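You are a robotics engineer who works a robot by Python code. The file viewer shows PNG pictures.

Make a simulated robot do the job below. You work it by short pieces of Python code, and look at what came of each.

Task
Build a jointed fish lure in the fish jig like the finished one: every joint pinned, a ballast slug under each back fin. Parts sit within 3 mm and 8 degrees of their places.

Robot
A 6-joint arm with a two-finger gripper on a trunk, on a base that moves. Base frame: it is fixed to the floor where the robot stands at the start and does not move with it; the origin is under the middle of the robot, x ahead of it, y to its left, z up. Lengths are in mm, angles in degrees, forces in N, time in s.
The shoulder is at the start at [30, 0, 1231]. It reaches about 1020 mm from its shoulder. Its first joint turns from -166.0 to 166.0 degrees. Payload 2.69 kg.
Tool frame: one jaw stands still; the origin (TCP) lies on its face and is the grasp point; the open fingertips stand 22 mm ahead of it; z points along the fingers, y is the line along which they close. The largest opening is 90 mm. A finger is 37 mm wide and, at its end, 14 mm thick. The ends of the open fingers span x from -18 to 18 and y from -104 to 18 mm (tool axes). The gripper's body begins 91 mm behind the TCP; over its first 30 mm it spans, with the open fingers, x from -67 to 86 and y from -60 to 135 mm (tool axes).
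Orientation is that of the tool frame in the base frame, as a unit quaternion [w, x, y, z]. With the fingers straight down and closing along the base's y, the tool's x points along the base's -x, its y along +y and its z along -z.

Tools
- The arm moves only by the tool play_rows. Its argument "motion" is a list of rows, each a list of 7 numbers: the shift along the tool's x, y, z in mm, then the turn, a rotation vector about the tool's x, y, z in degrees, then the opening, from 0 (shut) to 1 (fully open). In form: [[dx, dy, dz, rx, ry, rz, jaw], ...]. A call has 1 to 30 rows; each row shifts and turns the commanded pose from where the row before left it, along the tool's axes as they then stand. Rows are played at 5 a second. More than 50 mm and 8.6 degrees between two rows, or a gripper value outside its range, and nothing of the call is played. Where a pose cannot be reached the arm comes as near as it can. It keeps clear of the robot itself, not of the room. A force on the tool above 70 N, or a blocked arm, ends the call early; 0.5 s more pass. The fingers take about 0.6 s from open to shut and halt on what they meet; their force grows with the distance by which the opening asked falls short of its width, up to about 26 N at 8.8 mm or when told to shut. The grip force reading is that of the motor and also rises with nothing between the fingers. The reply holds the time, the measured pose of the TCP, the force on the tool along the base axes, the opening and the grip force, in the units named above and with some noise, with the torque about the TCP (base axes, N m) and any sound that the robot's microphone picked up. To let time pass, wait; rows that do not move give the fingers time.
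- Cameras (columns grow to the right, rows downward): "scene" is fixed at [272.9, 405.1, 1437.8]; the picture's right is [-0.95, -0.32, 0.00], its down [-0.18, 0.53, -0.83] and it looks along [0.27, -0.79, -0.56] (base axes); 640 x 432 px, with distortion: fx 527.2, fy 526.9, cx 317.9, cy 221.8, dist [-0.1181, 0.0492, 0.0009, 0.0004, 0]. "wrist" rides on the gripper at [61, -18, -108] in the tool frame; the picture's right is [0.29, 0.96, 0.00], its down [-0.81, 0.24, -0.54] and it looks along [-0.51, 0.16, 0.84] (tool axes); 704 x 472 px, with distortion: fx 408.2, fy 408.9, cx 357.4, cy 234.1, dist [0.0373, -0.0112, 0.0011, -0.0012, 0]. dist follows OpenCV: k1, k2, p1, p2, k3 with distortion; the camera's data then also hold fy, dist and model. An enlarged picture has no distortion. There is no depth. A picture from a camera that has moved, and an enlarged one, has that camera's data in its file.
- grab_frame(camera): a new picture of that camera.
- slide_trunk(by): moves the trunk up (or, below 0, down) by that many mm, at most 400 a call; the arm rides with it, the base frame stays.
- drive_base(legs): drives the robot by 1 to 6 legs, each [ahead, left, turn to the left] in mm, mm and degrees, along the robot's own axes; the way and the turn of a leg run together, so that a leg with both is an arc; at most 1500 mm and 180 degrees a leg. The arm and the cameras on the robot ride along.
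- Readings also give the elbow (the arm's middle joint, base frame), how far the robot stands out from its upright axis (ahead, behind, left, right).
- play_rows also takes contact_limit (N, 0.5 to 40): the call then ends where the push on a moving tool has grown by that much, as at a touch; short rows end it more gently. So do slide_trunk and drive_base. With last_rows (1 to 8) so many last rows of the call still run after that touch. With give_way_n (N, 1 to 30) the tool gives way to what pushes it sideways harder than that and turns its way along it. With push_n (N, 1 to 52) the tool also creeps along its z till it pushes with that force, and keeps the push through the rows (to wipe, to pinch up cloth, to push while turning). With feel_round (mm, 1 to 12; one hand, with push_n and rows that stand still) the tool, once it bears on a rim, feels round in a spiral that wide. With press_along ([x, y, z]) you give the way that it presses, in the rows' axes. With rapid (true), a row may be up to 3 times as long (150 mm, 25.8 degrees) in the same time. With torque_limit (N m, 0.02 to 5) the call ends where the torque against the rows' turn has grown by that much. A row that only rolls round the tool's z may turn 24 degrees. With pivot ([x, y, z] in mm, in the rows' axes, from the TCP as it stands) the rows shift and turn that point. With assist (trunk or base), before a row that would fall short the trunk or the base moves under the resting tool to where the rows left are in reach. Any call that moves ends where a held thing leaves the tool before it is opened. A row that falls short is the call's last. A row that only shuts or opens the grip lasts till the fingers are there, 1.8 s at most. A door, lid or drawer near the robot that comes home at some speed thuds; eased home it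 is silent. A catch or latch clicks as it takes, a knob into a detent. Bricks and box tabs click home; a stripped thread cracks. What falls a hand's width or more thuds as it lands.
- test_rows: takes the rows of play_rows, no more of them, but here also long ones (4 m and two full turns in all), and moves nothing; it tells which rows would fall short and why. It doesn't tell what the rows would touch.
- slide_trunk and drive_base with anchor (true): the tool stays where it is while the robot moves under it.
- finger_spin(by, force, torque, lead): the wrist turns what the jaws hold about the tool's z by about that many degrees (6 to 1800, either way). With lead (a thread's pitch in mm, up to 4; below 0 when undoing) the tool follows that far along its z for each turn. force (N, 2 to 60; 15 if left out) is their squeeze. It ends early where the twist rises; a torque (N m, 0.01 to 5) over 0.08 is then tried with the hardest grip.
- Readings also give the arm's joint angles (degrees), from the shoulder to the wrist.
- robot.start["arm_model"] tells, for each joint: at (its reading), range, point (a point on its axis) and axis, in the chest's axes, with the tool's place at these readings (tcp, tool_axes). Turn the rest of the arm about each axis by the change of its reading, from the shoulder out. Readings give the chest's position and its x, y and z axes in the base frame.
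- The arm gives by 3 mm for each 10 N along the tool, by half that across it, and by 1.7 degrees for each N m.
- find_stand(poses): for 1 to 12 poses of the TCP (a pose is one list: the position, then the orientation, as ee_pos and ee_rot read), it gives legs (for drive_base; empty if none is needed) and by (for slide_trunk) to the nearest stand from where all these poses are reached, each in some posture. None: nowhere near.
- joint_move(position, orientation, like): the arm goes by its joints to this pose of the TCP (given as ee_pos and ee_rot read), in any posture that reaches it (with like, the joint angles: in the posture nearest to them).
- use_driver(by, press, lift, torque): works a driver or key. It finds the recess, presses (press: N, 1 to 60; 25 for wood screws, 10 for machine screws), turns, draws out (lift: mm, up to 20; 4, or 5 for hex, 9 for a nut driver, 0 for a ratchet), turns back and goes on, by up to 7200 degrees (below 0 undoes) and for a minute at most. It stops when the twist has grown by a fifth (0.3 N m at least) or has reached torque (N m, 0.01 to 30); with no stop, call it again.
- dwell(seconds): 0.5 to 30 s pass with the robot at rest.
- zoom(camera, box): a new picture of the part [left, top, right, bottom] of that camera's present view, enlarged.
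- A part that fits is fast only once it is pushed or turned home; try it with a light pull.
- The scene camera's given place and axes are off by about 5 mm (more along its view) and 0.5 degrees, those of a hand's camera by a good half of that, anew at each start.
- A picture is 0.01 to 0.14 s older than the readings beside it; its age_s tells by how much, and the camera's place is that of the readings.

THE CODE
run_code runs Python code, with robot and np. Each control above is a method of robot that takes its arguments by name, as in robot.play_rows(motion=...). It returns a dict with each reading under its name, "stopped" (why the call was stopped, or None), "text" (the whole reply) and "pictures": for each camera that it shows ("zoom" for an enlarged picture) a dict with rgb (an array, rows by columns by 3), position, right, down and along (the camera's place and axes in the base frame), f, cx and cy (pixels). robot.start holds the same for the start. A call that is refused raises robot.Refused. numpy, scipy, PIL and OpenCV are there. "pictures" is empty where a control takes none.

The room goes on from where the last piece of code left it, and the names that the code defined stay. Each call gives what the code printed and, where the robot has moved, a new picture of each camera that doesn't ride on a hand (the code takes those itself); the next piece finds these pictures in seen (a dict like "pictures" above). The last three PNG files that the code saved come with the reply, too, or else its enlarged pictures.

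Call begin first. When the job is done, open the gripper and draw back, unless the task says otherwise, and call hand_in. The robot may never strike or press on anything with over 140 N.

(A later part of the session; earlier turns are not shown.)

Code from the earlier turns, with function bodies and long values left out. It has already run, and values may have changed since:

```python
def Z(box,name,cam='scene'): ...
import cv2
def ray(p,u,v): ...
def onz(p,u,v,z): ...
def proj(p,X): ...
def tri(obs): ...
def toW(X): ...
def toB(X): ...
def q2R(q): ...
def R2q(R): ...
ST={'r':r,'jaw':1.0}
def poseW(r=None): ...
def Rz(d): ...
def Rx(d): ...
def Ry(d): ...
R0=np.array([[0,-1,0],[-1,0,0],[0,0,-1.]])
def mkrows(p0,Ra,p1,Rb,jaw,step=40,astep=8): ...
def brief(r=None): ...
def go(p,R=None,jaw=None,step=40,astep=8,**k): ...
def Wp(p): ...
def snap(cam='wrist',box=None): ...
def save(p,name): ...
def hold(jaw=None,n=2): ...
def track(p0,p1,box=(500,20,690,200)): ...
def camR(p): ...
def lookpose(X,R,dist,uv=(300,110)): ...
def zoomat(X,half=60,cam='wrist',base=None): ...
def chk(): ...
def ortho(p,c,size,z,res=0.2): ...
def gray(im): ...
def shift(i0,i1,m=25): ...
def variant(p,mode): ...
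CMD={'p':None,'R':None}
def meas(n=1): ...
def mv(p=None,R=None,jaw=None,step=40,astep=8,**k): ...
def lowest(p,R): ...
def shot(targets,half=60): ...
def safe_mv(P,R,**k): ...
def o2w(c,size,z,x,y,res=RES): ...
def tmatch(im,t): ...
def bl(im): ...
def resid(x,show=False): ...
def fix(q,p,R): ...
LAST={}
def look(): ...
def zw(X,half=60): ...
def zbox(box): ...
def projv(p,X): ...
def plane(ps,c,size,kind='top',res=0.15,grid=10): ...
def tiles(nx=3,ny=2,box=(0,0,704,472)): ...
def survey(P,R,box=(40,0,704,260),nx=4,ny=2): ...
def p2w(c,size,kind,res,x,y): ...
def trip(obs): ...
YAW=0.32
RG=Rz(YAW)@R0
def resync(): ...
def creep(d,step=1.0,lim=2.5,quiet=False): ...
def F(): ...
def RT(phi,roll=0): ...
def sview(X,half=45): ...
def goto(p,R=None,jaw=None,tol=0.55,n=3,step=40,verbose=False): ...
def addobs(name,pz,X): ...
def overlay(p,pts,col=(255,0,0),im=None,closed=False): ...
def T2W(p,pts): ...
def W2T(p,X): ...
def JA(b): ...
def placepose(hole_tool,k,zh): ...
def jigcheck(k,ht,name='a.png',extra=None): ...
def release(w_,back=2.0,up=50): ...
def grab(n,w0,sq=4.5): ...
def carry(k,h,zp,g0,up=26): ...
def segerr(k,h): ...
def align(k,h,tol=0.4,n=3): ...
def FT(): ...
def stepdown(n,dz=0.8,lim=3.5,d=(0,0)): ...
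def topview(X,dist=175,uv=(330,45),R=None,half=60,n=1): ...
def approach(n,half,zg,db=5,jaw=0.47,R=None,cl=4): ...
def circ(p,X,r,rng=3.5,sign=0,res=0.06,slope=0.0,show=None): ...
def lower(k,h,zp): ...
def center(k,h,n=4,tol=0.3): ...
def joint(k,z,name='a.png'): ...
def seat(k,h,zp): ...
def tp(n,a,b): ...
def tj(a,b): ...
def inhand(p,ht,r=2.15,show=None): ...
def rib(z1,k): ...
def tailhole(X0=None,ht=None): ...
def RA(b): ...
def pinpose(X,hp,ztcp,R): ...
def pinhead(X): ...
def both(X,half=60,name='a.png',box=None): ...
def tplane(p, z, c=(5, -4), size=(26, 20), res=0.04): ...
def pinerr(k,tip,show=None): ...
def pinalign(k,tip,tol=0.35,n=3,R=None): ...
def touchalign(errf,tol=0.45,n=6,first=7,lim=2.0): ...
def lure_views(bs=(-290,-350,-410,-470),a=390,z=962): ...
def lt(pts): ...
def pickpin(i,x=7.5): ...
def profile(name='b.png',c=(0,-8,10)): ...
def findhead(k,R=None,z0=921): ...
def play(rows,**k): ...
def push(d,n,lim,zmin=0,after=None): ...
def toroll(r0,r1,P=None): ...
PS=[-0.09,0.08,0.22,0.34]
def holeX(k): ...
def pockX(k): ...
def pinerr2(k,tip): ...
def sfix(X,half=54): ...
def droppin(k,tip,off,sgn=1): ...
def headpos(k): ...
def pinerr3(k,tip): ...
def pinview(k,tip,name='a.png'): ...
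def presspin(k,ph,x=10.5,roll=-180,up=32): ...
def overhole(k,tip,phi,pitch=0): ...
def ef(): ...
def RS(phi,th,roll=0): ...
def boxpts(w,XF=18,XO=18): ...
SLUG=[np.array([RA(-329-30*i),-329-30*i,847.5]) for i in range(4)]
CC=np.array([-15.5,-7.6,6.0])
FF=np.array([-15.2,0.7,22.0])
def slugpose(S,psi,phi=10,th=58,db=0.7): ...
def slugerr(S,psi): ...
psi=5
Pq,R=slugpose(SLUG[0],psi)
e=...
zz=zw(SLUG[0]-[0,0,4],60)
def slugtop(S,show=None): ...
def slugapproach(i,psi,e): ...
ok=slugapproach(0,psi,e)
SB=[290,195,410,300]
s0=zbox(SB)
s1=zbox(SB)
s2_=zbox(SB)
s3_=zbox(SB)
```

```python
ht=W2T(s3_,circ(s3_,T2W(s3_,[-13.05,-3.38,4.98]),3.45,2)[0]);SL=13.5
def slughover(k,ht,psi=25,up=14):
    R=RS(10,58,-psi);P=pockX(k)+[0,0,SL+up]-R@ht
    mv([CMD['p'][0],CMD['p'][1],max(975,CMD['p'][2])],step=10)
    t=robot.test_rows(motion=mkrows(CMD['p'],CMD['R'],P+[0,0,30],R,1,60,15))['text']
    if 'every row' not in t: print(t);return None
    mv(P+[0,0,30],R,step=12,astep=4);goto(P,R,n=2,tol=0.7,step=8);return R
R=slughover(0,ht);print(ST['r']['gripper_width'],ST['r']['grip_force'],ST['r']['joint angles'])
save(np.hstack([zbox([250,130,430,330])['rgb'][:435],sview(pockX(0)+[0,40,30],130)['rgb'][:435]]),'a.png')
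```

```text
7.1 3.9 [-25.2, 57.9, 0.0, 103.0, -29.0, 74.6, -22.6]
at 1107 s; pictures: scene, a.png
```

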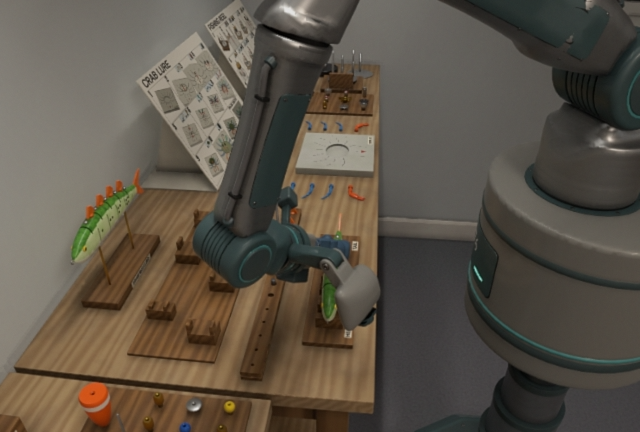

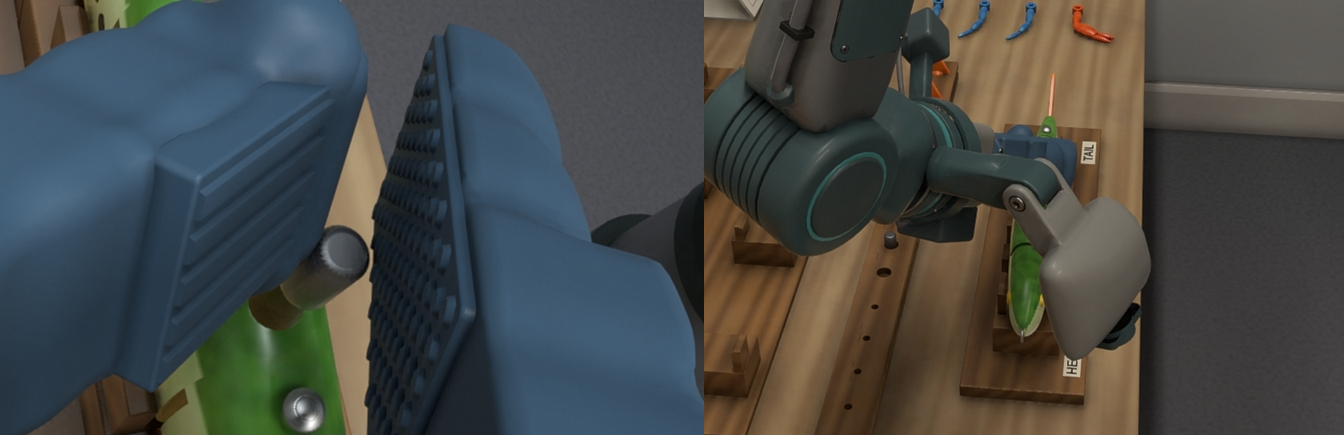

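```python
PHZ=[904.4,907.7,904.6,896.3,884.9]
def slugerr2(k,ht,show=None):
    look();Pk=pockX(k);zz=zw(Pk+[0,6,3],70)
    Xt,st=circ(zbox(SB),T2W(zz,ht),3.45,2);Xb,sb=circ(zz,Xt-[0,0,12.6],4.25,2.0,show=show)
    Xp,sp=circ(zz,Pk,4.95,2.5,slope=PS[k],show=show);H=holeX(k).copy();H[2]=PHZ[k];Xh,sh_=circ(zz,H,3.55,2.5,show=show)
    e=(Xt-Xp)[:2];eh=(Xt-Xh-(Pk-H))[:2]
    print('  top',W2T(zz,Xt),round(st,2),'bot-top',(Xb-Xt)[:2],round(sb,2),'| pocket',e,round(sp,2),'| via pin',eh,round(sh_,2),'| gap',round(Xt[2]-SL-Pk[2],1))
    return e,sp,eh,Xt[2]-SL-Pk[2]
sh=[];e,sp,eh,gap=slugerr2(0,ht,sh)
mv(CMD['p']+[-0.8*eh[0],-0.8*eh[1],-5],step=3);e,sp,eh,gap=slugerr2(0,ht,sh)
mv(CMD['p']+[-0.7*eh[0],-0.7*eh[1],-4],step=2);e,sp,eh,gap=slugerr2(0,ht,sh)
ims=[cv2.resize(i,(300,300)) for i in sh];save(np.vstack([np.hstack(ims[i:i+3]) for i in(0,3,6)]),'a.png')
```

```text
top [-12.97  -3.29   5.14] 0.69 bot-top [1.5  0.66] 0.28 | pocket [-1.06  1.15] 0.34 | via pin [-0.58  0.67] 0.84 | gap 13.8
  top [-13.    -3.21   5.12] 0.69 bot-top [1.56 0.66] 0.29 | pocket [-0.74  0.71] 0.3 | via pin [-0.26  0.29] 0.84 | gap 8.3
  top [-13.    -3.26   5.1 ] 0.69 bot-top [1.5  0.66] 0.3 | pocket [-0.81 -0.12] 0.32 | via pin [-0.39 -0.42] 0.83 | gap 3.4
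at 1111 s; pictures: scene, a.png
```

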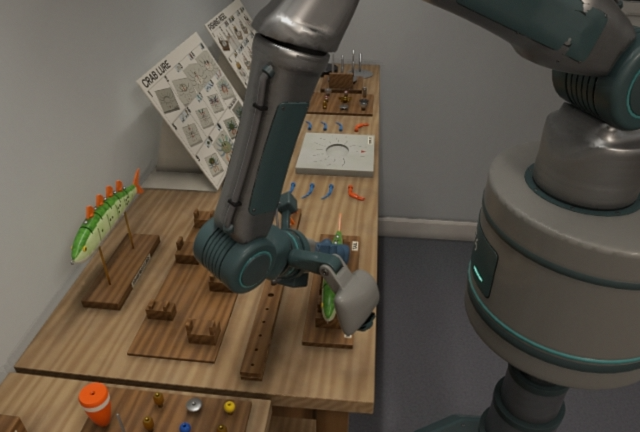

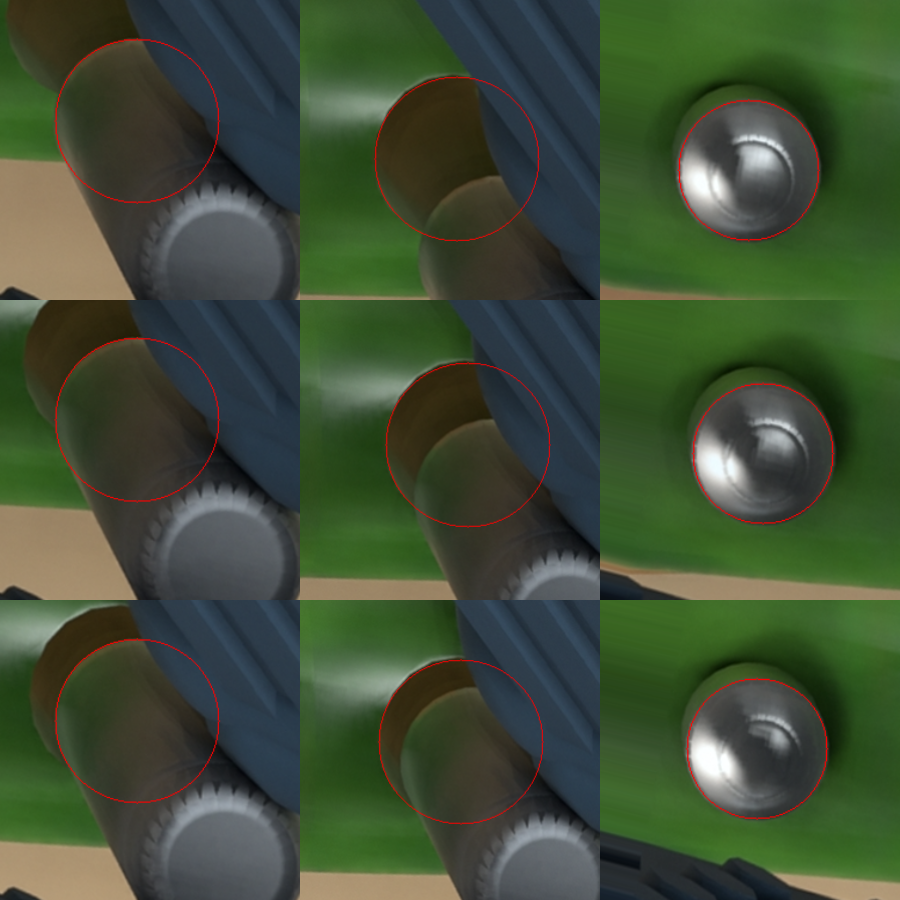

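```python
SL=17.0
def slugerr2(k,ht,show=None):
    look();Pk=pockX(k);zz=zw(Pk+[0,6,3],70)
    Xt,st=circ(zbox(SB),T2W(zz,ht),3.45,2);Xb,sb=circ(zz,Xt-[0,0,16],4.25,2.0,show=show)
    Xp,sp=circ(zz,Pk-[0,0,0.7],4.95,2.5,slope=PS[k],show=show);H=holeX(k).copy();H[2]=PHZ[k];Xh,sh_=circ(zz,H,3.55,2.5,show=show)
    e=(Xt-Xp)[:2];eh=(Xt-Xh-(Pk-H))[:2]
    print('  top',W2T(zz,Xt),round(st,2),'bot-top',(Xb-Xt)[:2],round(sb,2),'| pocket',e,round(sp,2),'| via pin',eh,round(sh_,2),'| gap',round(Xt[2]-SL-Pk[2],1))
    return e,sp,eh,Xt[2]-SL-Pk[2]
t=creep([0.5,0.35,-2.2],0.7,1.8);e,sp,eh,gap=slugerr2(0,ht);print(t,F());q0=zbox([270,190,410,310])
if not t:
    t=creep([-0.5*eh[0],-0.5*eh[1],-4],0.7,1.8);e,sp,eh,gap=slugerr2(0,ht);print(t,F())
q1=zbox([270,190,410,310]);save(np.hstack([q0['rgb'],q1['rgb']]),'a.png')
```

```text
top [-13.03  -3.19   5.08] 0.68 bot-top [0.36 1.26] 0.38 | pocket [-0.08 -0.17] 0.36 | via pin [ 0.1  -0.71] 0.83 | gap -0.9
False [-0.03  0.41 -0.18]
  top [-13.13  -3.16   4.92] 0.67 bot-top [-1.98 -0.72] 0.37 | pocket [0.13 0.52] 0.24 | via pin [0.31 0.04] 0.71 | gap -5.6
False [-0.1   0.17 -0.47]
at 1115 s; pictures: scene, a.png
```

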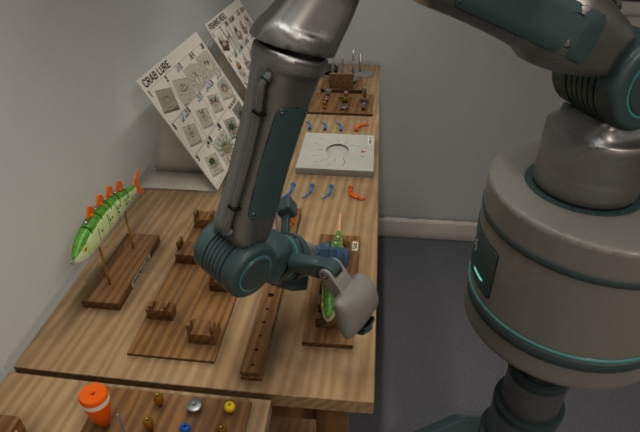

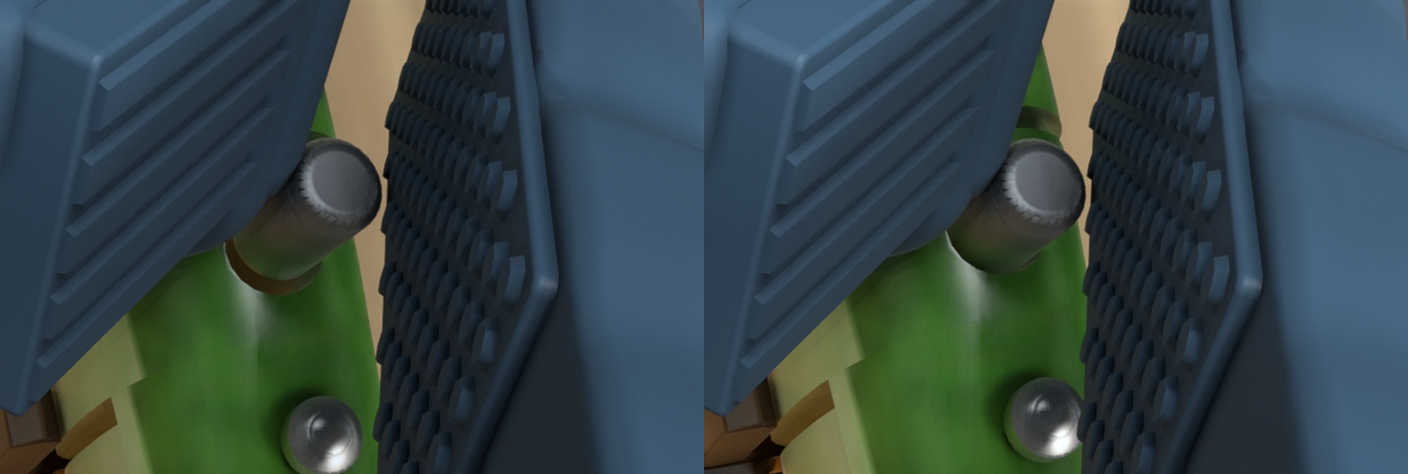

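```python
hold(13/90,3);look();q0=zbox([270,190,410,310])
mv(CMD['p']+[-1.5,0.7,2]);mv(CMD['p']+[0,0,25],step=6);mv(CMD['p']+[0,0,25],jaw=0.3)
mv([392,-300,975],RG,jaw=0.5);look();q1=zw(pockX(0),60)
save(np.hstack([q0['rgb'],q1['rgb']]),'a.png');print(q1['position'])
```

```text
[ 409.57 -360.64 1084.59]
at 1123 s; pictures: scene, a.png
```

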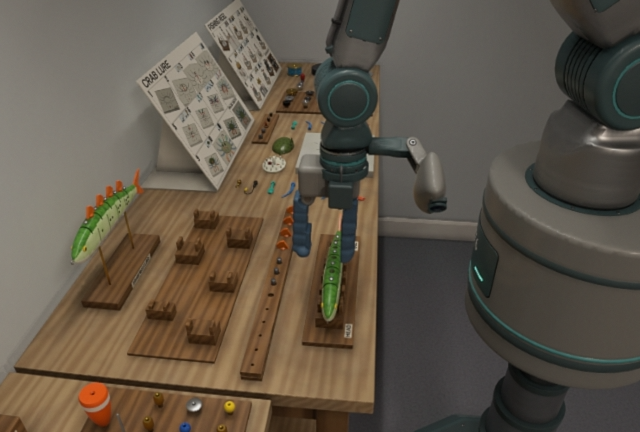

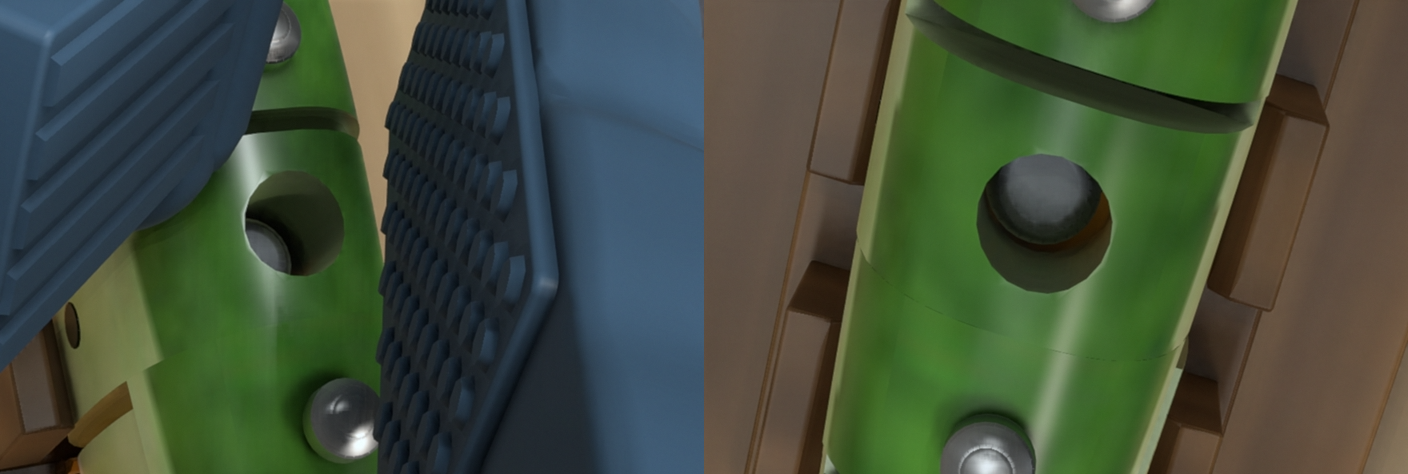

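```python
def pickslug(i,psi):
    S=SLUG[i];Pq,R=slugpose(S,psi)
    mv([480,CMD['p'][1],985],RG,jaw=15/90)
    if not safe_mv(Pq+[0,0,75],R): return None
    if creep([0,0,-45],5,2.5): return None
    goto(Pq+[0,0,16],R,n=2,tol=0.8,step=5);e,s_=slugerr(S,psi)
    ok=slugapproach(i,psi,e);print(ok)
    if not ok:
        save(np.hstack([zw(S,70)['rgb'][:435],sview(Pq+[0,50,30],130)['rgb'][:435]]),'a.png');return None
    hold(6/90,3);look();s0=zbox(SB);print(F(),ST['r']['gripper_width'],ST['r']['grip_force']);X0,_=circ(s0,S,3.45,2.5);h0=W2T(s0,X0)
    creep([0,0,3.5],0.7,4.0);ST['r']=robot.dwell(seconds=2);creep([0,0,8],1.0,4.0);ST['r']=robot.dwell(seconds=2);look();s1=zbox(SB)
    X,s_=circ(s1,T2W(s1,h0),3.45,2.5);h=W2T(s1,X);print('held',h0,h,round(s_,2),ST['r']['gripper_width'],ST['r']['grip_force'])
    save(np.hstack([s0['rgb'],s1['rgb']]),'a.png');return h
ht=pickslug(1,15)
```

```text
slug [ 510.39 -358.64  847.5 ] 0.64 err [-0.43 -0.25 15.23]
  slug [ 510.99 -359.    847.5 ] 0.66 err [-0.72 -0.35  4.58]
  slug [ 510.45 -358.76  847.5 ] 0.62 err [-0.42 -0.05  0.37]
touch True [-0.21  0.49  0.93]
True
STOP stopped in row 2: the held thing left the tool; the commanded pose is now the measured one
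[-0.16 -0.1   0.45] 6.0 0.0
held [-11.76  -3.26   7.96] [-11.86  -1.84   8.26] 0.16 6.0 0.1
at 1148 s; pictures: scene, a.png
```

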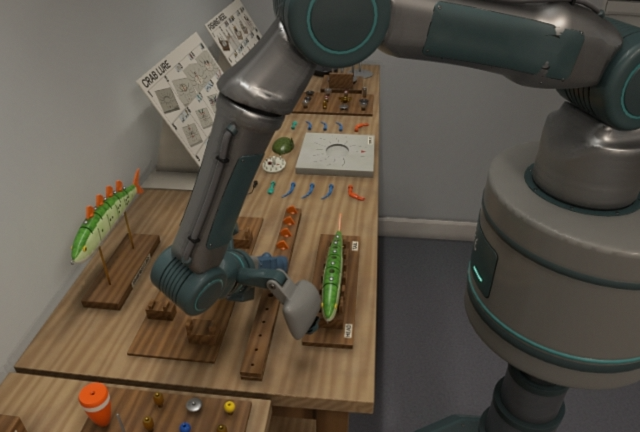

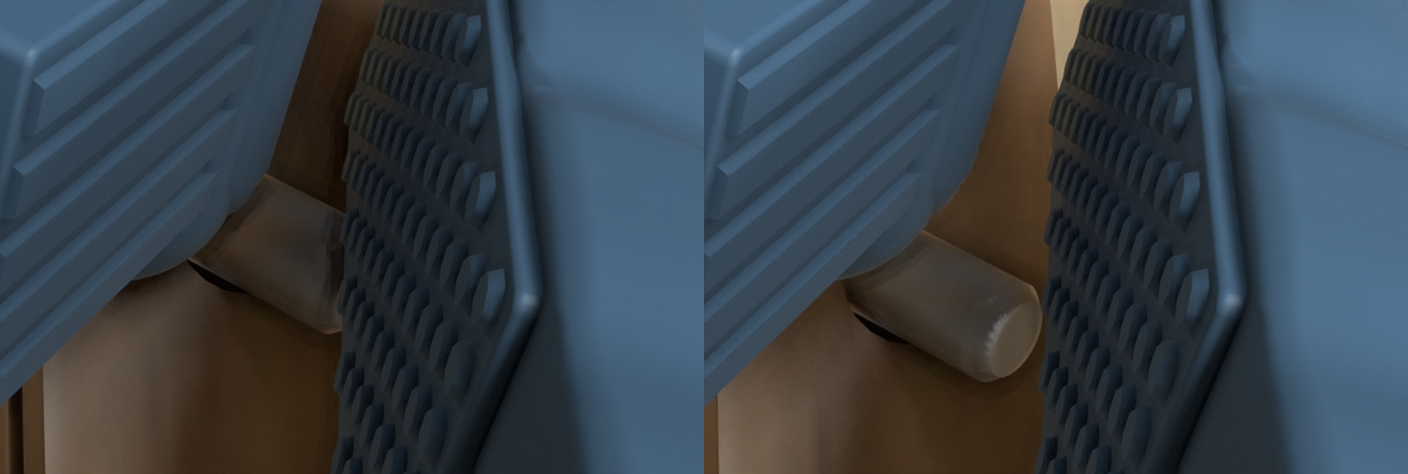

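```python
mv(CMD['p']+[0,0,30],step=8);look();qa=zw(SLUG[1]-[0,0,6],60)
mv(CMD['p']+[0,0,45],step=15);mv([490,-330,940],RG,jaw=0.5);look();qb=zw(SLUG[1]-[0,0,6],60)
sv=sview(SLUG[1],54)
save(np.hstack([plane(qa,[510,-357,842],(36,36),'top',0.08,5),plane(qb,[510,-357,842],(36,36),'top',0.08,5)]),'a.png');save(sv,'b.png');print(qa['position'],qb['position'])
```

```text
[ 558.73 -310.24 1008.62] [ 507.5  -389.95 1050.84]
at 1153 s; pictures: scene, a.png, b.png
```

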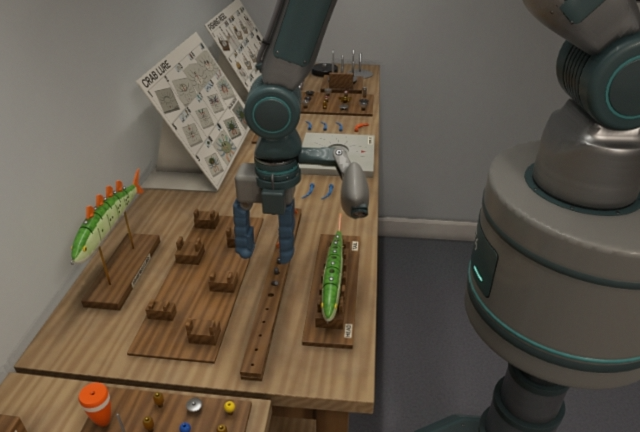

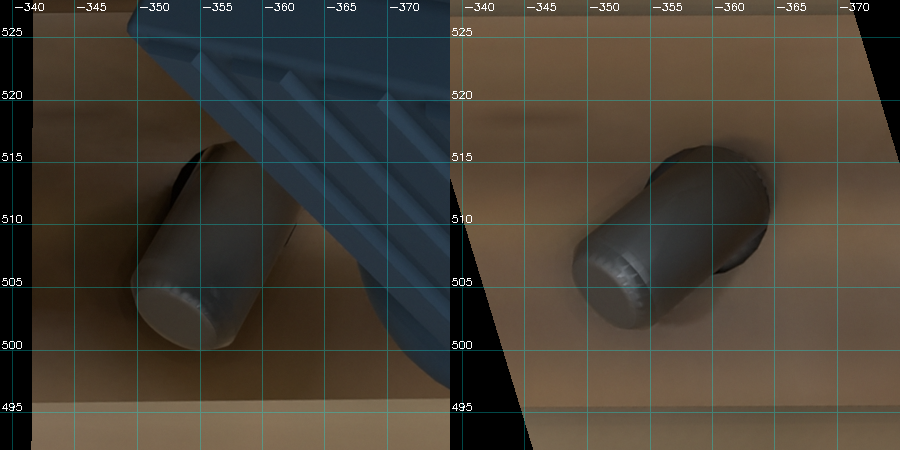

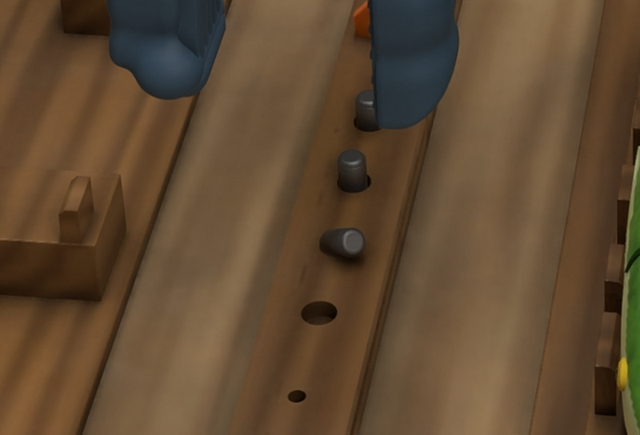

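```python
XT,e_=trip([(qa['position'],np.array([502.7,-353.3,842])),(qb['position'],np.array([504.8,-352.2,842]))]);print('top face',XT,e_)
HB=[90,100,400,400]
mv([480,-500,1000],RG,jaw=0.1);mv([420,-720,1080],RG);ST['r']=robot.dwell(seconds=0.5)
bg=[snap('scene',HB)['rgb'].astype(np.float32) for _ in range(1)][0]
mv([480,-500,1000],RG)
HV=[]
for P,R in(([530,-230,930],RT(0,0)),([530,-230,930],RT(0,-45)),([530,-230,930],RT(0,-90)),([530,-230,930],RT(0,-135)),([530,-230,930],RT(0,-180)),([530,-230,950],RT(0,-90)),([530,-230,950],Rx(35)@RT(0,-90)),([530,-230,950],RT(0,0)),([530,-200,960],Rx(35)@RT(0,0)),([530,-200,960],Rx(35)@RT(0,-40)),([530,-300,960],RS(0,40))):
    if not safe_mv(P,R): continue
    look();q=snap('scene',HB);q['cx']+=11.5/3124*q['f'];q['cy']+=2.2/3124*q['f'];HV.append((LAST['p'].copy(),LAST['R'].copy(),q))
mv([500,-330,980],RG)
ms=[]
for p,R,q in HV:
    im=q['rgb'].astype(np.float32);g=np.median(im.reshape(-1,3)/(bg.reshape(-1,3)+1),0);d=cv2.GaussianBlur(im,(0,0),1)/g;b0=cv2.GaussianBlur(bg,(0,0),1)
    ch=lambda a:a/(a.sum(2,keepdims=True)+10)
    m=(np.abs(ch(d)-ch(b0)).sum(2)>0.06)|(np.abs(d-b0).max(2)>45)
    m=cv2.morphologyEx(m.astype(np.uint8),cv2.MORPH_CLOSE,np.ones((9,9),np.uint8));q['m']=m;ms.append(cv2.resize(np.where(m[...,None],q['rgb'],255).astype(np.uint8),None,fx=0.55,fy=0.55))
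while len(ms)%4: ms.append(ms[0]*0)
save(np.vstack([np.hstack(ms[i:i+4]) for i in range(0,len(ms),4)]),'a.png')
```

```text
top face [ 504.44 -352.59  845.88] [0.52 0.52]
at 1189 s; pictures: scene, a.png
```

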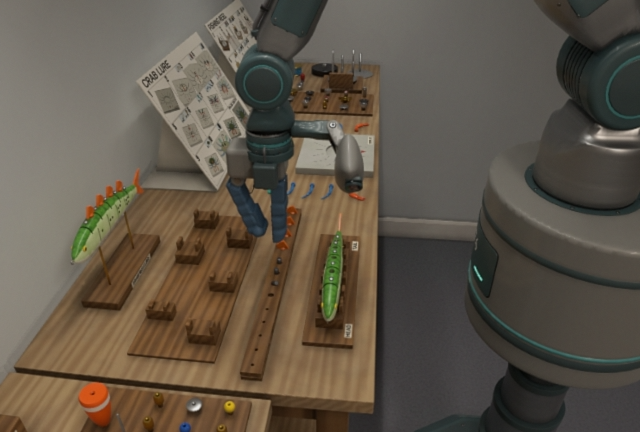

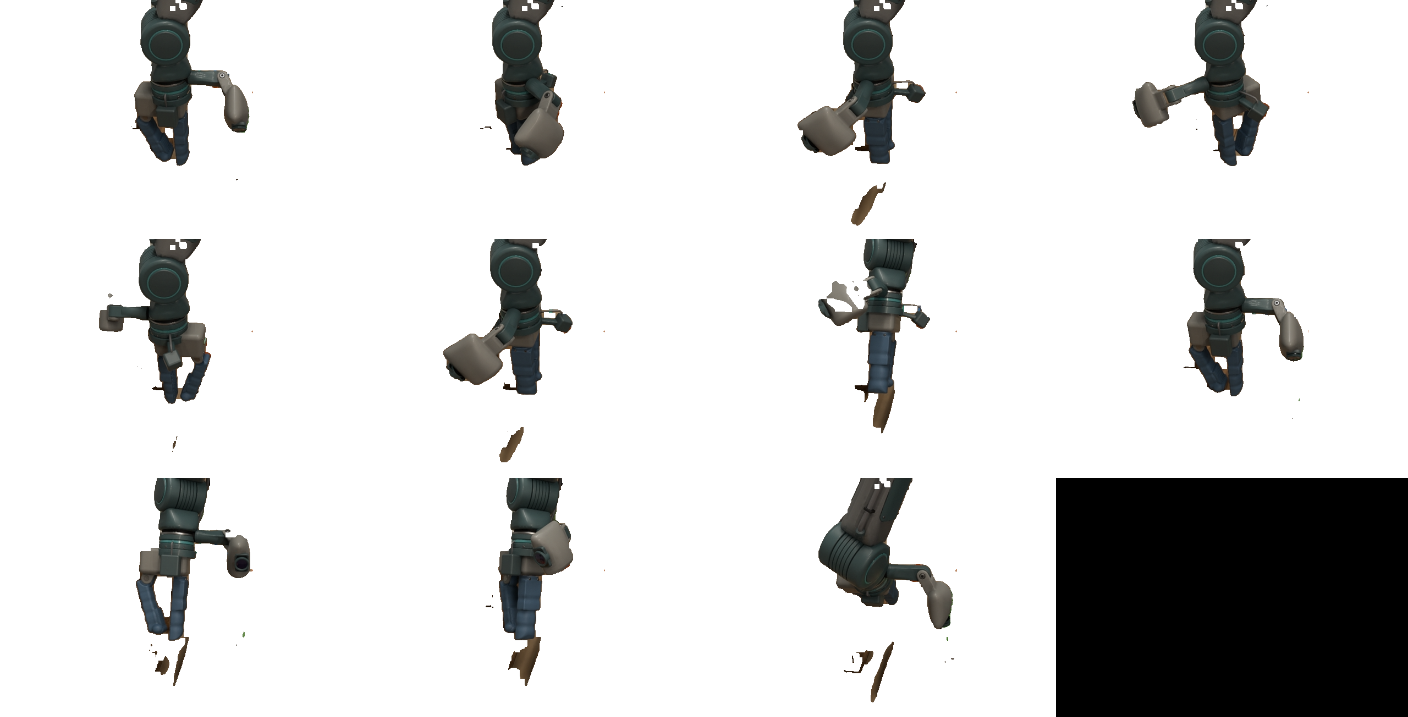

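```python
gx,gy,gz=np.meshgrid(np.arange(-120,101,2.5),np.arange(-100,171,2.5),np.arange(-200,-29,2.5),indexing='ij');VX=np.stack([gx,gy,gz],-1).reshape(-1,3)
keep=np.ones(len(VX),bool)
for i,(p,R,q) in enumerate(HV):
    if i in(4,6): continue
    u,v=projv(q,p+VX@R.T);H_,W_=q['m'].shape;m=cv2.dilate(q['m'],np.ones((3,3),np.uint8));ins=(u>=0)&(u<W_-1)&(v>=0)&(v<H_-1)
    ok=np.ones(len(VX),bool);ok[ins]=m[np.round(v[ins]).astype(int),np.round(u[ins]).astype(int)]>0;keep&=ok
HULL=VX[keep];sc_=HULL[HULL[:,1]>70];print('side cam',sc_.min(0),sc_.max(0));bd=HULL[HULL[:,1]<=45];print('body',bd.min(0),bd.max(0))
K3=keep.reshape(gx.shape)
save(np.hstack([cv2.resize((K3.any(1).T*255).astype(np.uint8),None,fx=5,fy=5,interpolation=0),cv2.resize((K3.any(0).T*255).astype(np.uint8),None,fx=5,fy=5,interpolation=0)]),'a.png')
# obstacles as boxes: a0,a1,b0,b1,top
OB={'bench':(320,900,-900,200,820),'board':(573,705,-575,-195,827),'rack':(494,527,-610,-157,838),'jigplate':(366,445,-532,-234,830),'jig':(383,428,-480,-267,870),'nose':(394,417,-265,-235,890),'head':(390,420,-295,-265,902),'body':(390,421,-400,-295,910),'rear':(392,420,-520,-400,899),
'h2':(578,621,-250,-210,867),'h4':(578,621,-372,-337,861),'h1':(580,623,-505,-470,867),'hb':(663,706,-570,-258,867),'fins':(499,525,-596,-458,858),'other':(440,900,-130,200,900)}
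def clear(P,R,skip=()):
    X=P+HULL@R.T;out={}
    for n,(a0,a1,b0,b1,t) in OB.items():
        if n in skip: continue
        d=np.sqrt(np.maximum(0,np.maximum(a0-X[:,0],X[:,0]-a1))**2+np.maximum(0,np.maximum(b0-X[:,1],X[:,1]-b1))**2+np.maximum(0,X[:,2]-t)**2);out[n]=round(float(d.min()),1)
    return sorted(out.items(),key=lambda kv:kv[1])[:3]
print('used',clear(*slugpose(SLUG[0],5)),clear(*slugpose(SLUG[1],15)))
for i in(1,2,3):
    for phi,th in((4,65),(8,63)):
        for psi in(10,20,30,40): print(i,phi,th,psi,clear(*slugpose(SLUG[i],psi,phi,th)))
```

```text
side cam [ -82.5   72.5 -177.5] [ 15. 135. -95.]
body [ -50.   -72.5 -200. ] [ 82.5  45.  -30. ]
used [('rack', 12.0), ('h2', 13.3), ('nose', 14.4)] [('h4', 5.5), ('nose', 7.9), ('rack', 12.3)]
1 4 65 10 [('nose', 0.0), ('rack', 7.1), ('h4', 10.3)]
1 4 65 20 [('h4', 4.0), ('rack', 7.9), ('h2', 10.9)]
1 4 65 30 [('h4', 1.0), ('h2', 1.4), ('rack', 11.4)]
1 4 65 40 [('h4', 0.2), ('h2', 1.5), ('rack', 8.8)]
1 8 63 10 [('nose', 0.0), ('h4', 7.7), ('rack', 8.0)]
1 8 63 20 [('h4', 2.2), ('rack', 8.8), ('h2', 11.3)]
1 8 63 30 [('h4', 0.0), ('h2', 4.8), ('rack', 12.1)]
1 8 63 40 [('h4', 0.0), ('h2', 4.9), ('rack', 14.8)]
2 4 65 10 [('jig', 0.0), ('nose', 0.0), ('head', 0.0)]
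2 4 65 20 [('h4', 2.2), ('nose', 2.3), ('rack', 7.9)]
2 4 65 30 [('h4', 1.1), ('rack', 11.5), ('h2', 22.3)]
2 4 65 40 [('h4', 0.0), ('rack', 8.8), ('h2', 18.0)]
2 8 63 10 [('nose', 0.0), ('head', 0.0), ('h4', 3.2)]
2 8 63 20 [('h4', 0.2), ('nose', 5.4), ('rack', 8.9)]
2 8 63 30 [('h4', 0.5), ('rack', 12.2), ('bench', 26.0)]
2 8 63 40 [('h4', 0.0), ('rack', 14.9), ('h2', 22.5)]
3 4 65 10 [('jig', 0.0), ('nose', 0.0), ('head', 0.0)]
3 4 65 20 [('jig', 0.0), ('head', 0.0), ('nose', 3.7)]
3 4 65 30 [('h4', 0.7), ('rack', 11.6), ('jig', 23.0)]
3 4 65 40 [('h4', 0.0), ('rack', 8.8), ('bench', 25.1)]
3 8 63 10 [('jig', 0.0), ('nose', 0.0), ('head', 0.0)]
3 8 63 20 [('head', 2.2), ('jig', 2.9), ('h4', 4.7)]
3 8 63 30 [('h4', 1.8), ('rack', 12.3), ('bench', 26.0)]
3 8 63 40 [('h4', 0.0), ('rack', 14.9), ('board', 25.9)]
at 1189 s; pictures: a.png
```

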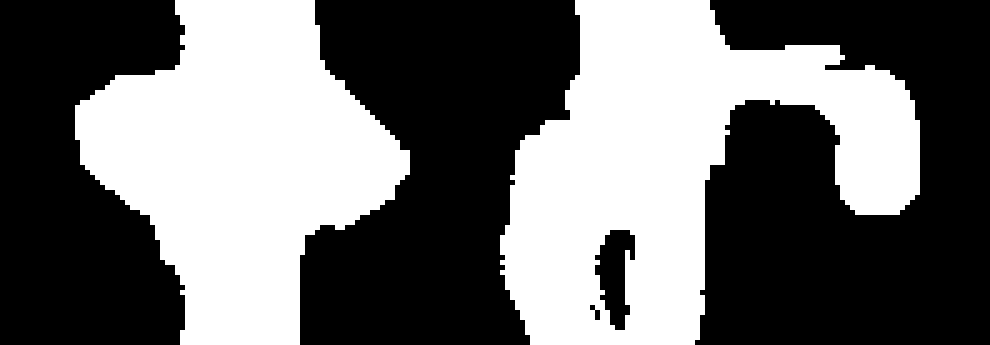

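```python
Hc=np.array([510.7,-359.0,837.5]);u=np.array([6.2,-6.4,0]);u/=np.linalg.norm(u);R=Rz(np.degrees(np.arctan2(u[1],u[0])))@R0
P0=Hc-u*15.5+[0,0,22+1.6]
mv(P0+[0,0,70],R,jaw=62/90);goto(P0+[0,0,15],R,n=2,tol=0.7,step=15);t=creep([0,0,-14.5],1.5,2.0);goto(P0,R,n=1,tol=0.6);print(t,LAST['p']-P0)
ims=[zw(Hc+[0,0,5],60)['rgb']]
for fw,up in((3.0,0),(2.2,1.0),(2.0,1.7),(2.0,1.5),(1.8,0.8)):
    t=creep(u*fw+[0,0,up],0.6,2.5);look();ims.append(zw(Hc+[0,0,5],60)['rgb']);print(t,(Hc-LAST['p'])@u,LAST['p'][2]-859.5,F())
    if t: break
while len(ims)<6: ims.append(ims[0]*0)
save(cv2.resize(np.vstack([np.hstack(ims[:3]),np.hstack(ims[3:])]),None,fx=0.66,fy=0.66,interpolation=cv2.INTER_AREA),'a.png')
```

```text
False [ 0.07 -0.22  0.4 ]
False 11.427876442057533 2.3999273459442065 [-0.08 -0.19  0.2 ]
False 11.394711624031217 3.5903307935770954 [-1.66  0.64  0.86]
  touch: stopped in row 5: the force on the tool changed by as much as was asked; the commanded pos p [ 503.59 -352.28  863.22] F [-0.62  0.45 -0.3 ] mean [-0.09  0.44  0.72]
True 9.77515398363199 3.6690534356106355 [ 0.07  0.12 -0.24]
at 1207 s; pictures: scene, a.png
```

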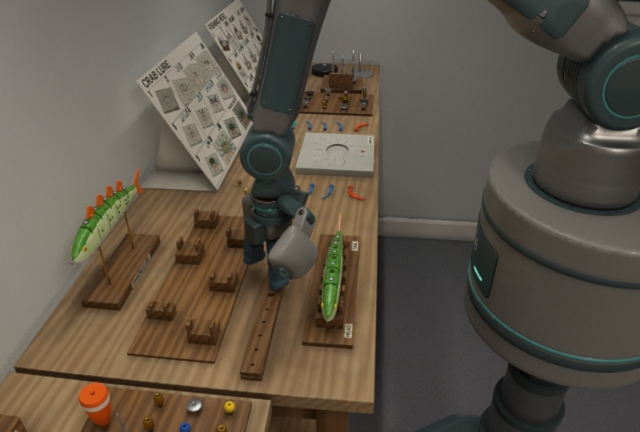

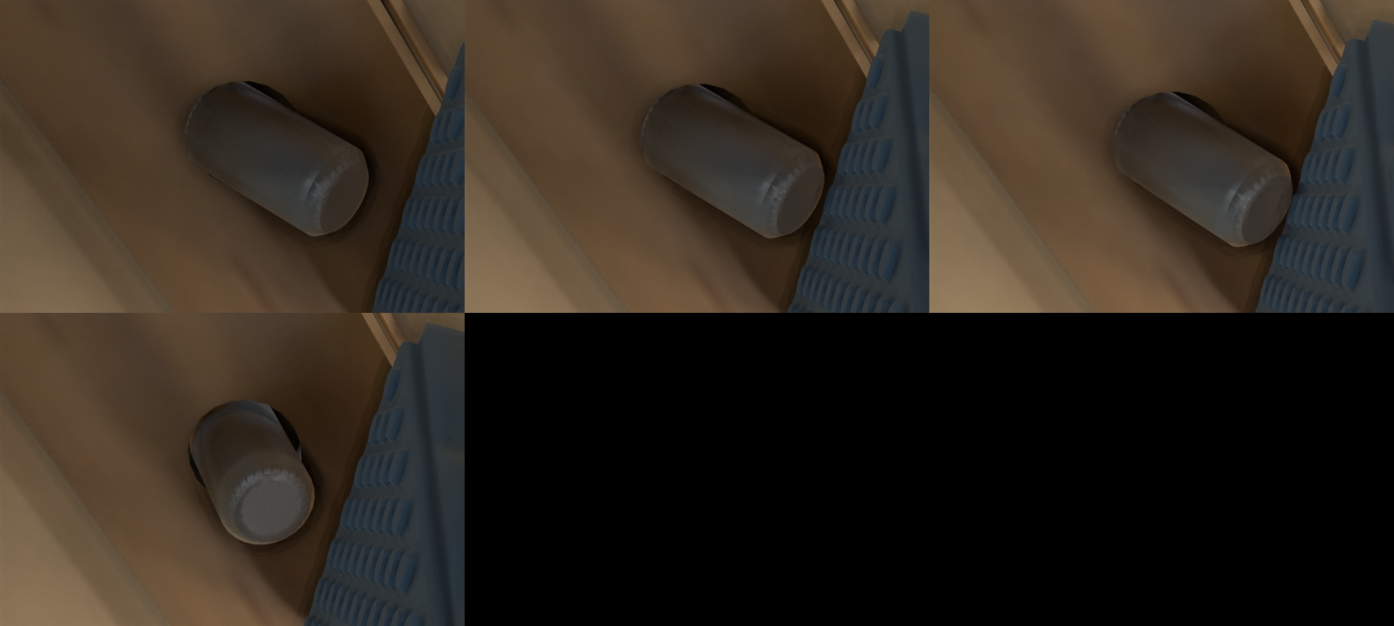

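```python
mv(CMD['p']-u*2+[0,0,2]);mv(CMD['p']+[0,0,40],step=10);mv([493,-345,925],RG,jaw=0.5);look()
for i in(1,2,3):
    q=zw(SLUG[i],60);print(i,circ(q,SLUG[i],3.45,4),q['position'])
q=zw(SLUG[1],60);save(np.hstack([plane(q,[510.5,-359,847.5],(30,30),'top',0.07,5),sview(SLUG[1],54)['rgb'][:428]]),'a.png')
for k in('h2','h4','h1'): OB.pop(k)
OB.update(h2b=(578,621,-250,-210,848),h2c=(580,619,-231,-212,867),h4b=(578,621,-372,-337,848),h4c=(581,618,-356,-338,861),h1b=(580,623,-505,-470,848),h1c=(581,622,-488,-469,867))
from scipy import ndimage
HULL=VX[(K3&~ndimage.binary_erosion(K3)).ravel()]
for i in(1,2,3):
    res_=[]
    for phi,th in((3,64),(3,67),(6,65)):
        for psi in range(10,111,5):
            c=clear(*slugpose(SLUG[i],psi,phi,th));res_.append((c[0][1],phi,th,psi,c[:2]))
    res_.sort(reverse=True);print(i);[print('  ',r_[1:]) for r_ in res_[:6]]
```

```text
1 (array([ 508.65, -356.9 ,  847.5 ]), 0.6885347366333008) [ 510.8  -405.21 1034.32]
2 (array([ 511.07, -388.58,  847.5 ]), 0.7072925567626953) [ 510.8  -405.21 1034.32]
3 (array([ 506.94, -422.3 ,  847.5 ]), 0.08049972355365753) [ 510.8  -405.21 1034.32]
1
   (3, 64, 20, [('h4c', 7.9), ('rack', 8.9)])
   (3, 67, 20, [('rack', 6.3), ('h4c', 6.4)])
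   (3, 67, 15, [('rack', 5.6), ('nose', 6.1)])
   (6, 65, 15, [('nose', 5.4), ('rack', 6.9)])
   (3, 64, 15, [('nose', 4.9), ('rack', 8.4)])
   (6, 65, 20, [('h4c', 4.6), ('rack', 7.5)])
2
   (3, 64, 30, [('h4c', 6.2), ('h4b', 12.1)])
   (3, 64, 25, [('h4c', 6.1), ('rack', 10.4)])
   (6, 65, 30, [('h4c', 2.5), ('h4b', 9.1)])
   (3, 64, 35, [('h4c', 2.5), ('rack', 9.5)])
   (6, 65, 25, [('h4c', 2.4), ('rack', 9.1)])
   (6, 65, 20, [('h4c', 2.4), ('nose', 3.5)])
3
   (3, 64, 25, [('jig', 8.9), ('h4c', 9.8)])
   (6, 65, 25, [('h4c', 7.2), ('rack', 9.2)])
   (3, 67, 25, [('h4c', 6.5), ('jig', 7.3)])
   (6, 65, 75, [('h1c', 5.7), ('h2b', 8.1)])
   (3, 64, 80, [('h1c', 5.2), ('hb', 5.6)])
   (3, 64, 75, [('h2b', 5.1), ('h1c', 9.2)])
at 1211 s; pictures: scene, a.png
```

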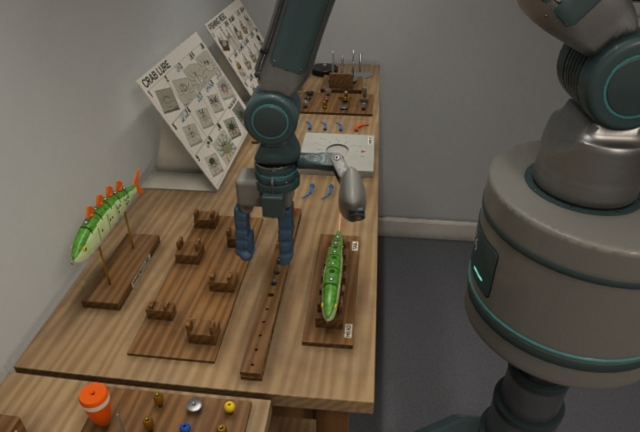

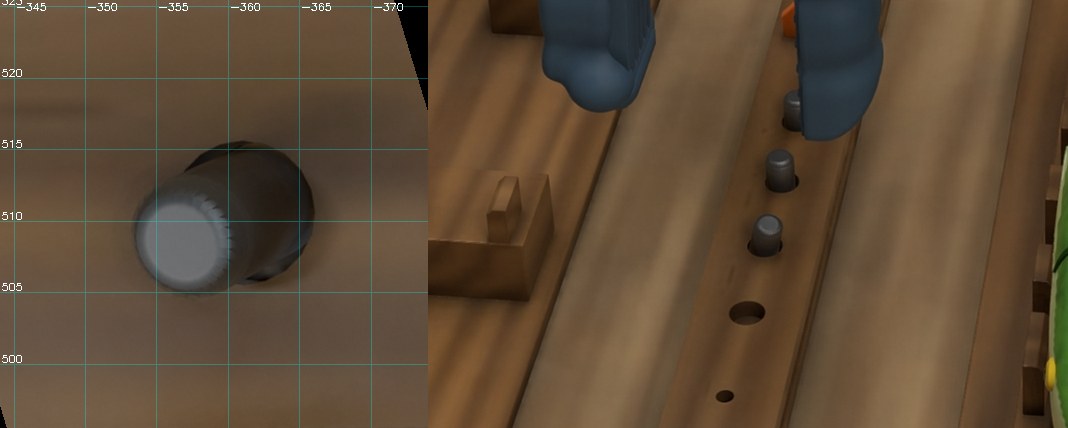

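```python
u=np.array([2.2,-1.7,0]);u/=np.linalg.norm(u);R=Rz(np.degrees(np.arctan2(u[1],u[0])))@R0
P0=Hc-u*9.5+[0,0,22+4.5]
mv(P0+[0,0,40],R,jaw=62/90);goto(P0+[0,0,12],R,n=2,tol=0.7,step=15);t=creep([0,0,-12],1.5,2.0)
ims=[]
for j in range(5):
    look();q=zw(SLUG[1],60);X,s_=circ(q,SLUG[1],3.45,4);ims.append(q['rgb']);print((Hc-LAST['p'])@u,X,round(s_,2),(Hc-X)@u,F())
    if (Hc-X)@u<0.6: break
    creep(u*(2.5 if j==0 else 1.2)+[0,0,0.2],0.6,2.0)
mv(CMD['p']-u*2+[0,0,2]);mv(CMD['p']+[0,0,40],step=10);mv([493,-345,925],RG,jaw=0.5);look()
for i in(1,2):
    q=zw(SLUG[i],60);print(i,circ(q,SLUG[i],3.45,4))
q=zw(SLUG[1],60);save(np.hstack([plane(q,[510.5,-359,847.5],(30,30),'top',0.07,5),sview(SLUG[1],54)['rgb'][:428]]),'a.png')
```

```text
9.739734090410758 [ 507.93 -356.96  847.5 ] 0.56 3.437234143547384 [ 0.36 -0.05 -0.12]
6.638019921120246 [ 508.41 -357.32  847.5 ] 0.56 2.8372962424918904 [-0.31  0.23 -0.02]
5.175095653307065 [ 511.17 -358.64  847.5 ] 0.67 -0.15376106277053486 [0.33 0.22 0.45]
1 (array([ 511.71, -359.3 ,  847.5 ]), 0.7362644672393799)
2 (array([ 511.37, -388.4 ,  847.5 ]), 0.7183893918991089)
at 1226 s; pictures: scene, a.png
```

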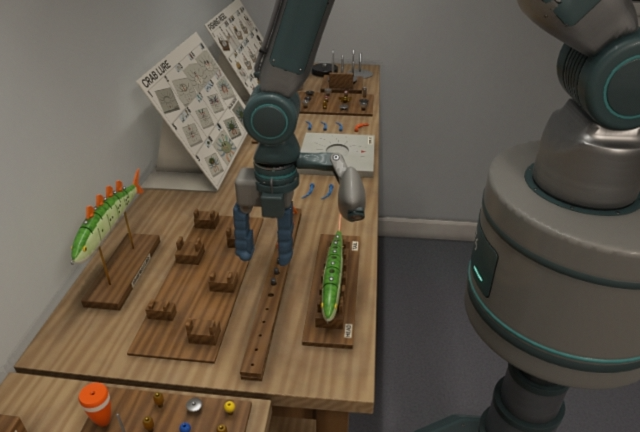

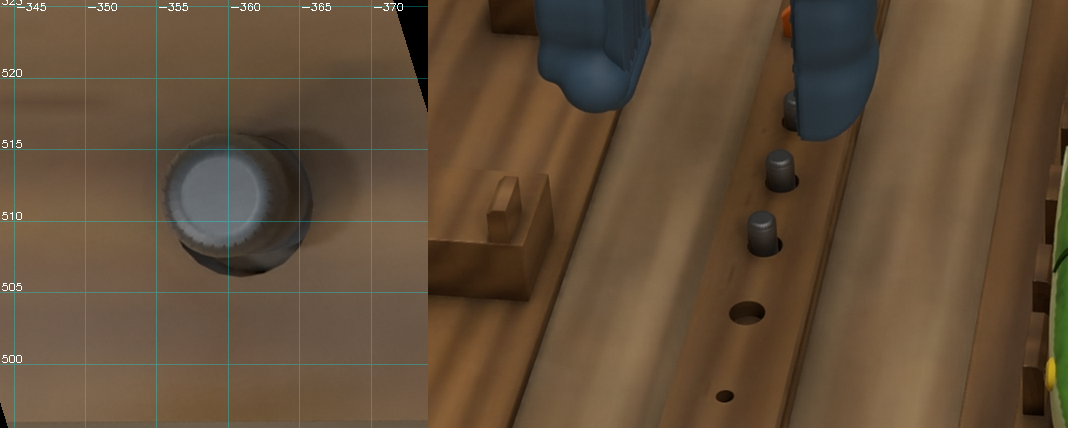

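```python
PHI,THE=3,65
def slugpose(S,psi,phi=None,th=None,db=1.0):
    R=RS(PHI if phi is None else phi,THE if th is None else th,-psi);bh=Rz(YAW-psi)@[0,1,0]
    A=np.array([R[:,1],bh,[0,0,1.]])
    rhs=np.array([R[:,1]@(S-[0,0,0.5])+3.45, bh@S+db-bh@(R@CC), 837.5-(R@FF)[2]])
    return np.linalg.solve(A,rhs),R
def slugerr(S,psi):
    X,s_=slugtop(S);P,R=slugpose(X,psi);e=(LAST['p']-P)@Rz(YAW-psi);print('  slug',X,s_,'err',e);return e,s_
def slugapproach(i,psi,e):
    S=SLUG[i];Q=Rz(YAW-psi)
    t=creep(Q@[-e[0]-1.5,-e[1],5-e[2]],1.5,2.0)
    if t: return False
    hold(12.3/90,2)
    for j in range(3):
        e,s_=slugerr(S,psi)
        if abs(e[0]+0.6)<0.6 and abs(e[1])<0.8: break
        mv(CMD['p']+Q@[-0.8*(e[0]+0.6),-0.8*e[1],0.6*(4-e[2])])
    for j in range(7):
        t=creep([0,0,-8 if j==0 else -3.5],0.6,2.0,True);e,s_=slugerr(S,psi);f=toW(ST['r']['mean force']);print('touch',t,f,toW(ST['r']['wrist_torque']))
        if not t or abs(e[2])>1.6: return False
        if -0.5<e[0]<0.5 and abs(e[1])<0.6: return True
        mv(CMD['p']+[0,0,1.3]);mv(CMD['p']+Q@[-0.7*e[0],-0.7*e[1],0.3])
    return False
def pickslug(i,psi):
    S=SLUG[i];Pq,R=slugpose(S,psi);print(clear(Pq,R))
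    mv([480,CMD['p'][1],985],RG,jaw=15/90)
    if not safe_mv(Pq+[0,0,85],R): return None
    if creep([0,0,-60],5,2.5): return None
    goto(Pq+[0,0,16],R,n=2,tol=0.8,step=5);e,s_=slugerr(S,psi)
    ok=slugapproach(i,psi,e);print(ok);sA=zbox(SB)
    if not ok:
        save(np.hstack([zw(S,70)['rgb'][:435],sview(Pq+[0,50,30],130)['rgb'][:435]]),'a.png');return None
    hold(9.15/90,3);look();sB=zbox(SB);print(ST['r']['gripper_width'],ST['r']['grip_force'])
    hold(6/90,3);look();s0=zbox(SB);print(F(),ST['r']['gripper_width'],ST['r']['grip_force']);X0,_=circ(s0,S,3.45,2.5);h0=W2T(s0,X0)
    save(np.hstack([sA['rgb'],sB['rgb']]),'b.png')
    creep([0,0,3.5],0.7,4.0);ST['r']=robot.dwell(seconds=2);creep([0,0,8],1.0,4.0);ST['r']=robot.dwell(seconds=2);look();s1=zbox(SB)
    X,s_=circ(s1,T2W(s1,h0),3.45,2.5);h=W2T(s1,X);print('held',h0,h,round(s_,2),ST['r']['gripper_width'],ST['r']['grip_force'])
    save(np.hstack([s0['rgb'],s1['rgb']]),'a.png');return h
SLUG[1]=np.array([511.2,-359.5,847.5])
ht=pickslug(1,19)
```

```text
[('h4c', 7.5), ('rack', 8.1), ('h4b', 14.5)]
  slug [ 511.2  -359.38  847.5 ] 0.64 err [ 0.74 -0.71 15.61]
  slug [ 511.26 -358.96  847.5 ] 0.64 err [-1.56 -0.14  4.19]
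  slug [ 511.2  -359.02  847.5 ] 0.64 err [-1.52 -0.11  4.2 ]
  slug [ 510.84 -359.74  847.5 ] 0.63 err [-0.12  0.65  4.83]
  slug [ 511.2  -357.64  847.5 ] 0.66 err [-1.17 -0.4  -0.1 ]
touch True [ 0.01 -1.02  1.26] [-0.06  0.    0.  ]
  slug [ 512.22 -360.22  847.5 ] 0.67 err [-0.87  0.77  1.49]
touch True [0.28 0.27 0.04] [-0.02 -0.01  0.  ]
  slug [ 513.48 -358.78  847.5 ] 0.68 err [-1.21 -0.18 -0.16]
touch True [ 0.56 -0.38  2.09] [-0.04  0.01  0.  ]
  slug [ 514.2  -359.44  847.5 ] 0.63 err [-1.54 -0.32  0.01]
touch True [ 0.13 -0.49  1.27] [-0.04 -0.01 -0.01]
  slug [ 514.08 -359.62  847.5 ] 0.41 err [-1.13  0.72 -0.03]
touch True [-0.74 -0.36  1.11] [-0.01  0.03 -0.03]
  slug [ 514.2 -360.7  847.5] 0.34 err [-0.56 -0.62  1.63]
touch True [-0.49  0.34  0.07] [ 0.02 -0.    0.  ]
False
at 1262 s; pictures: scene, a.png
```

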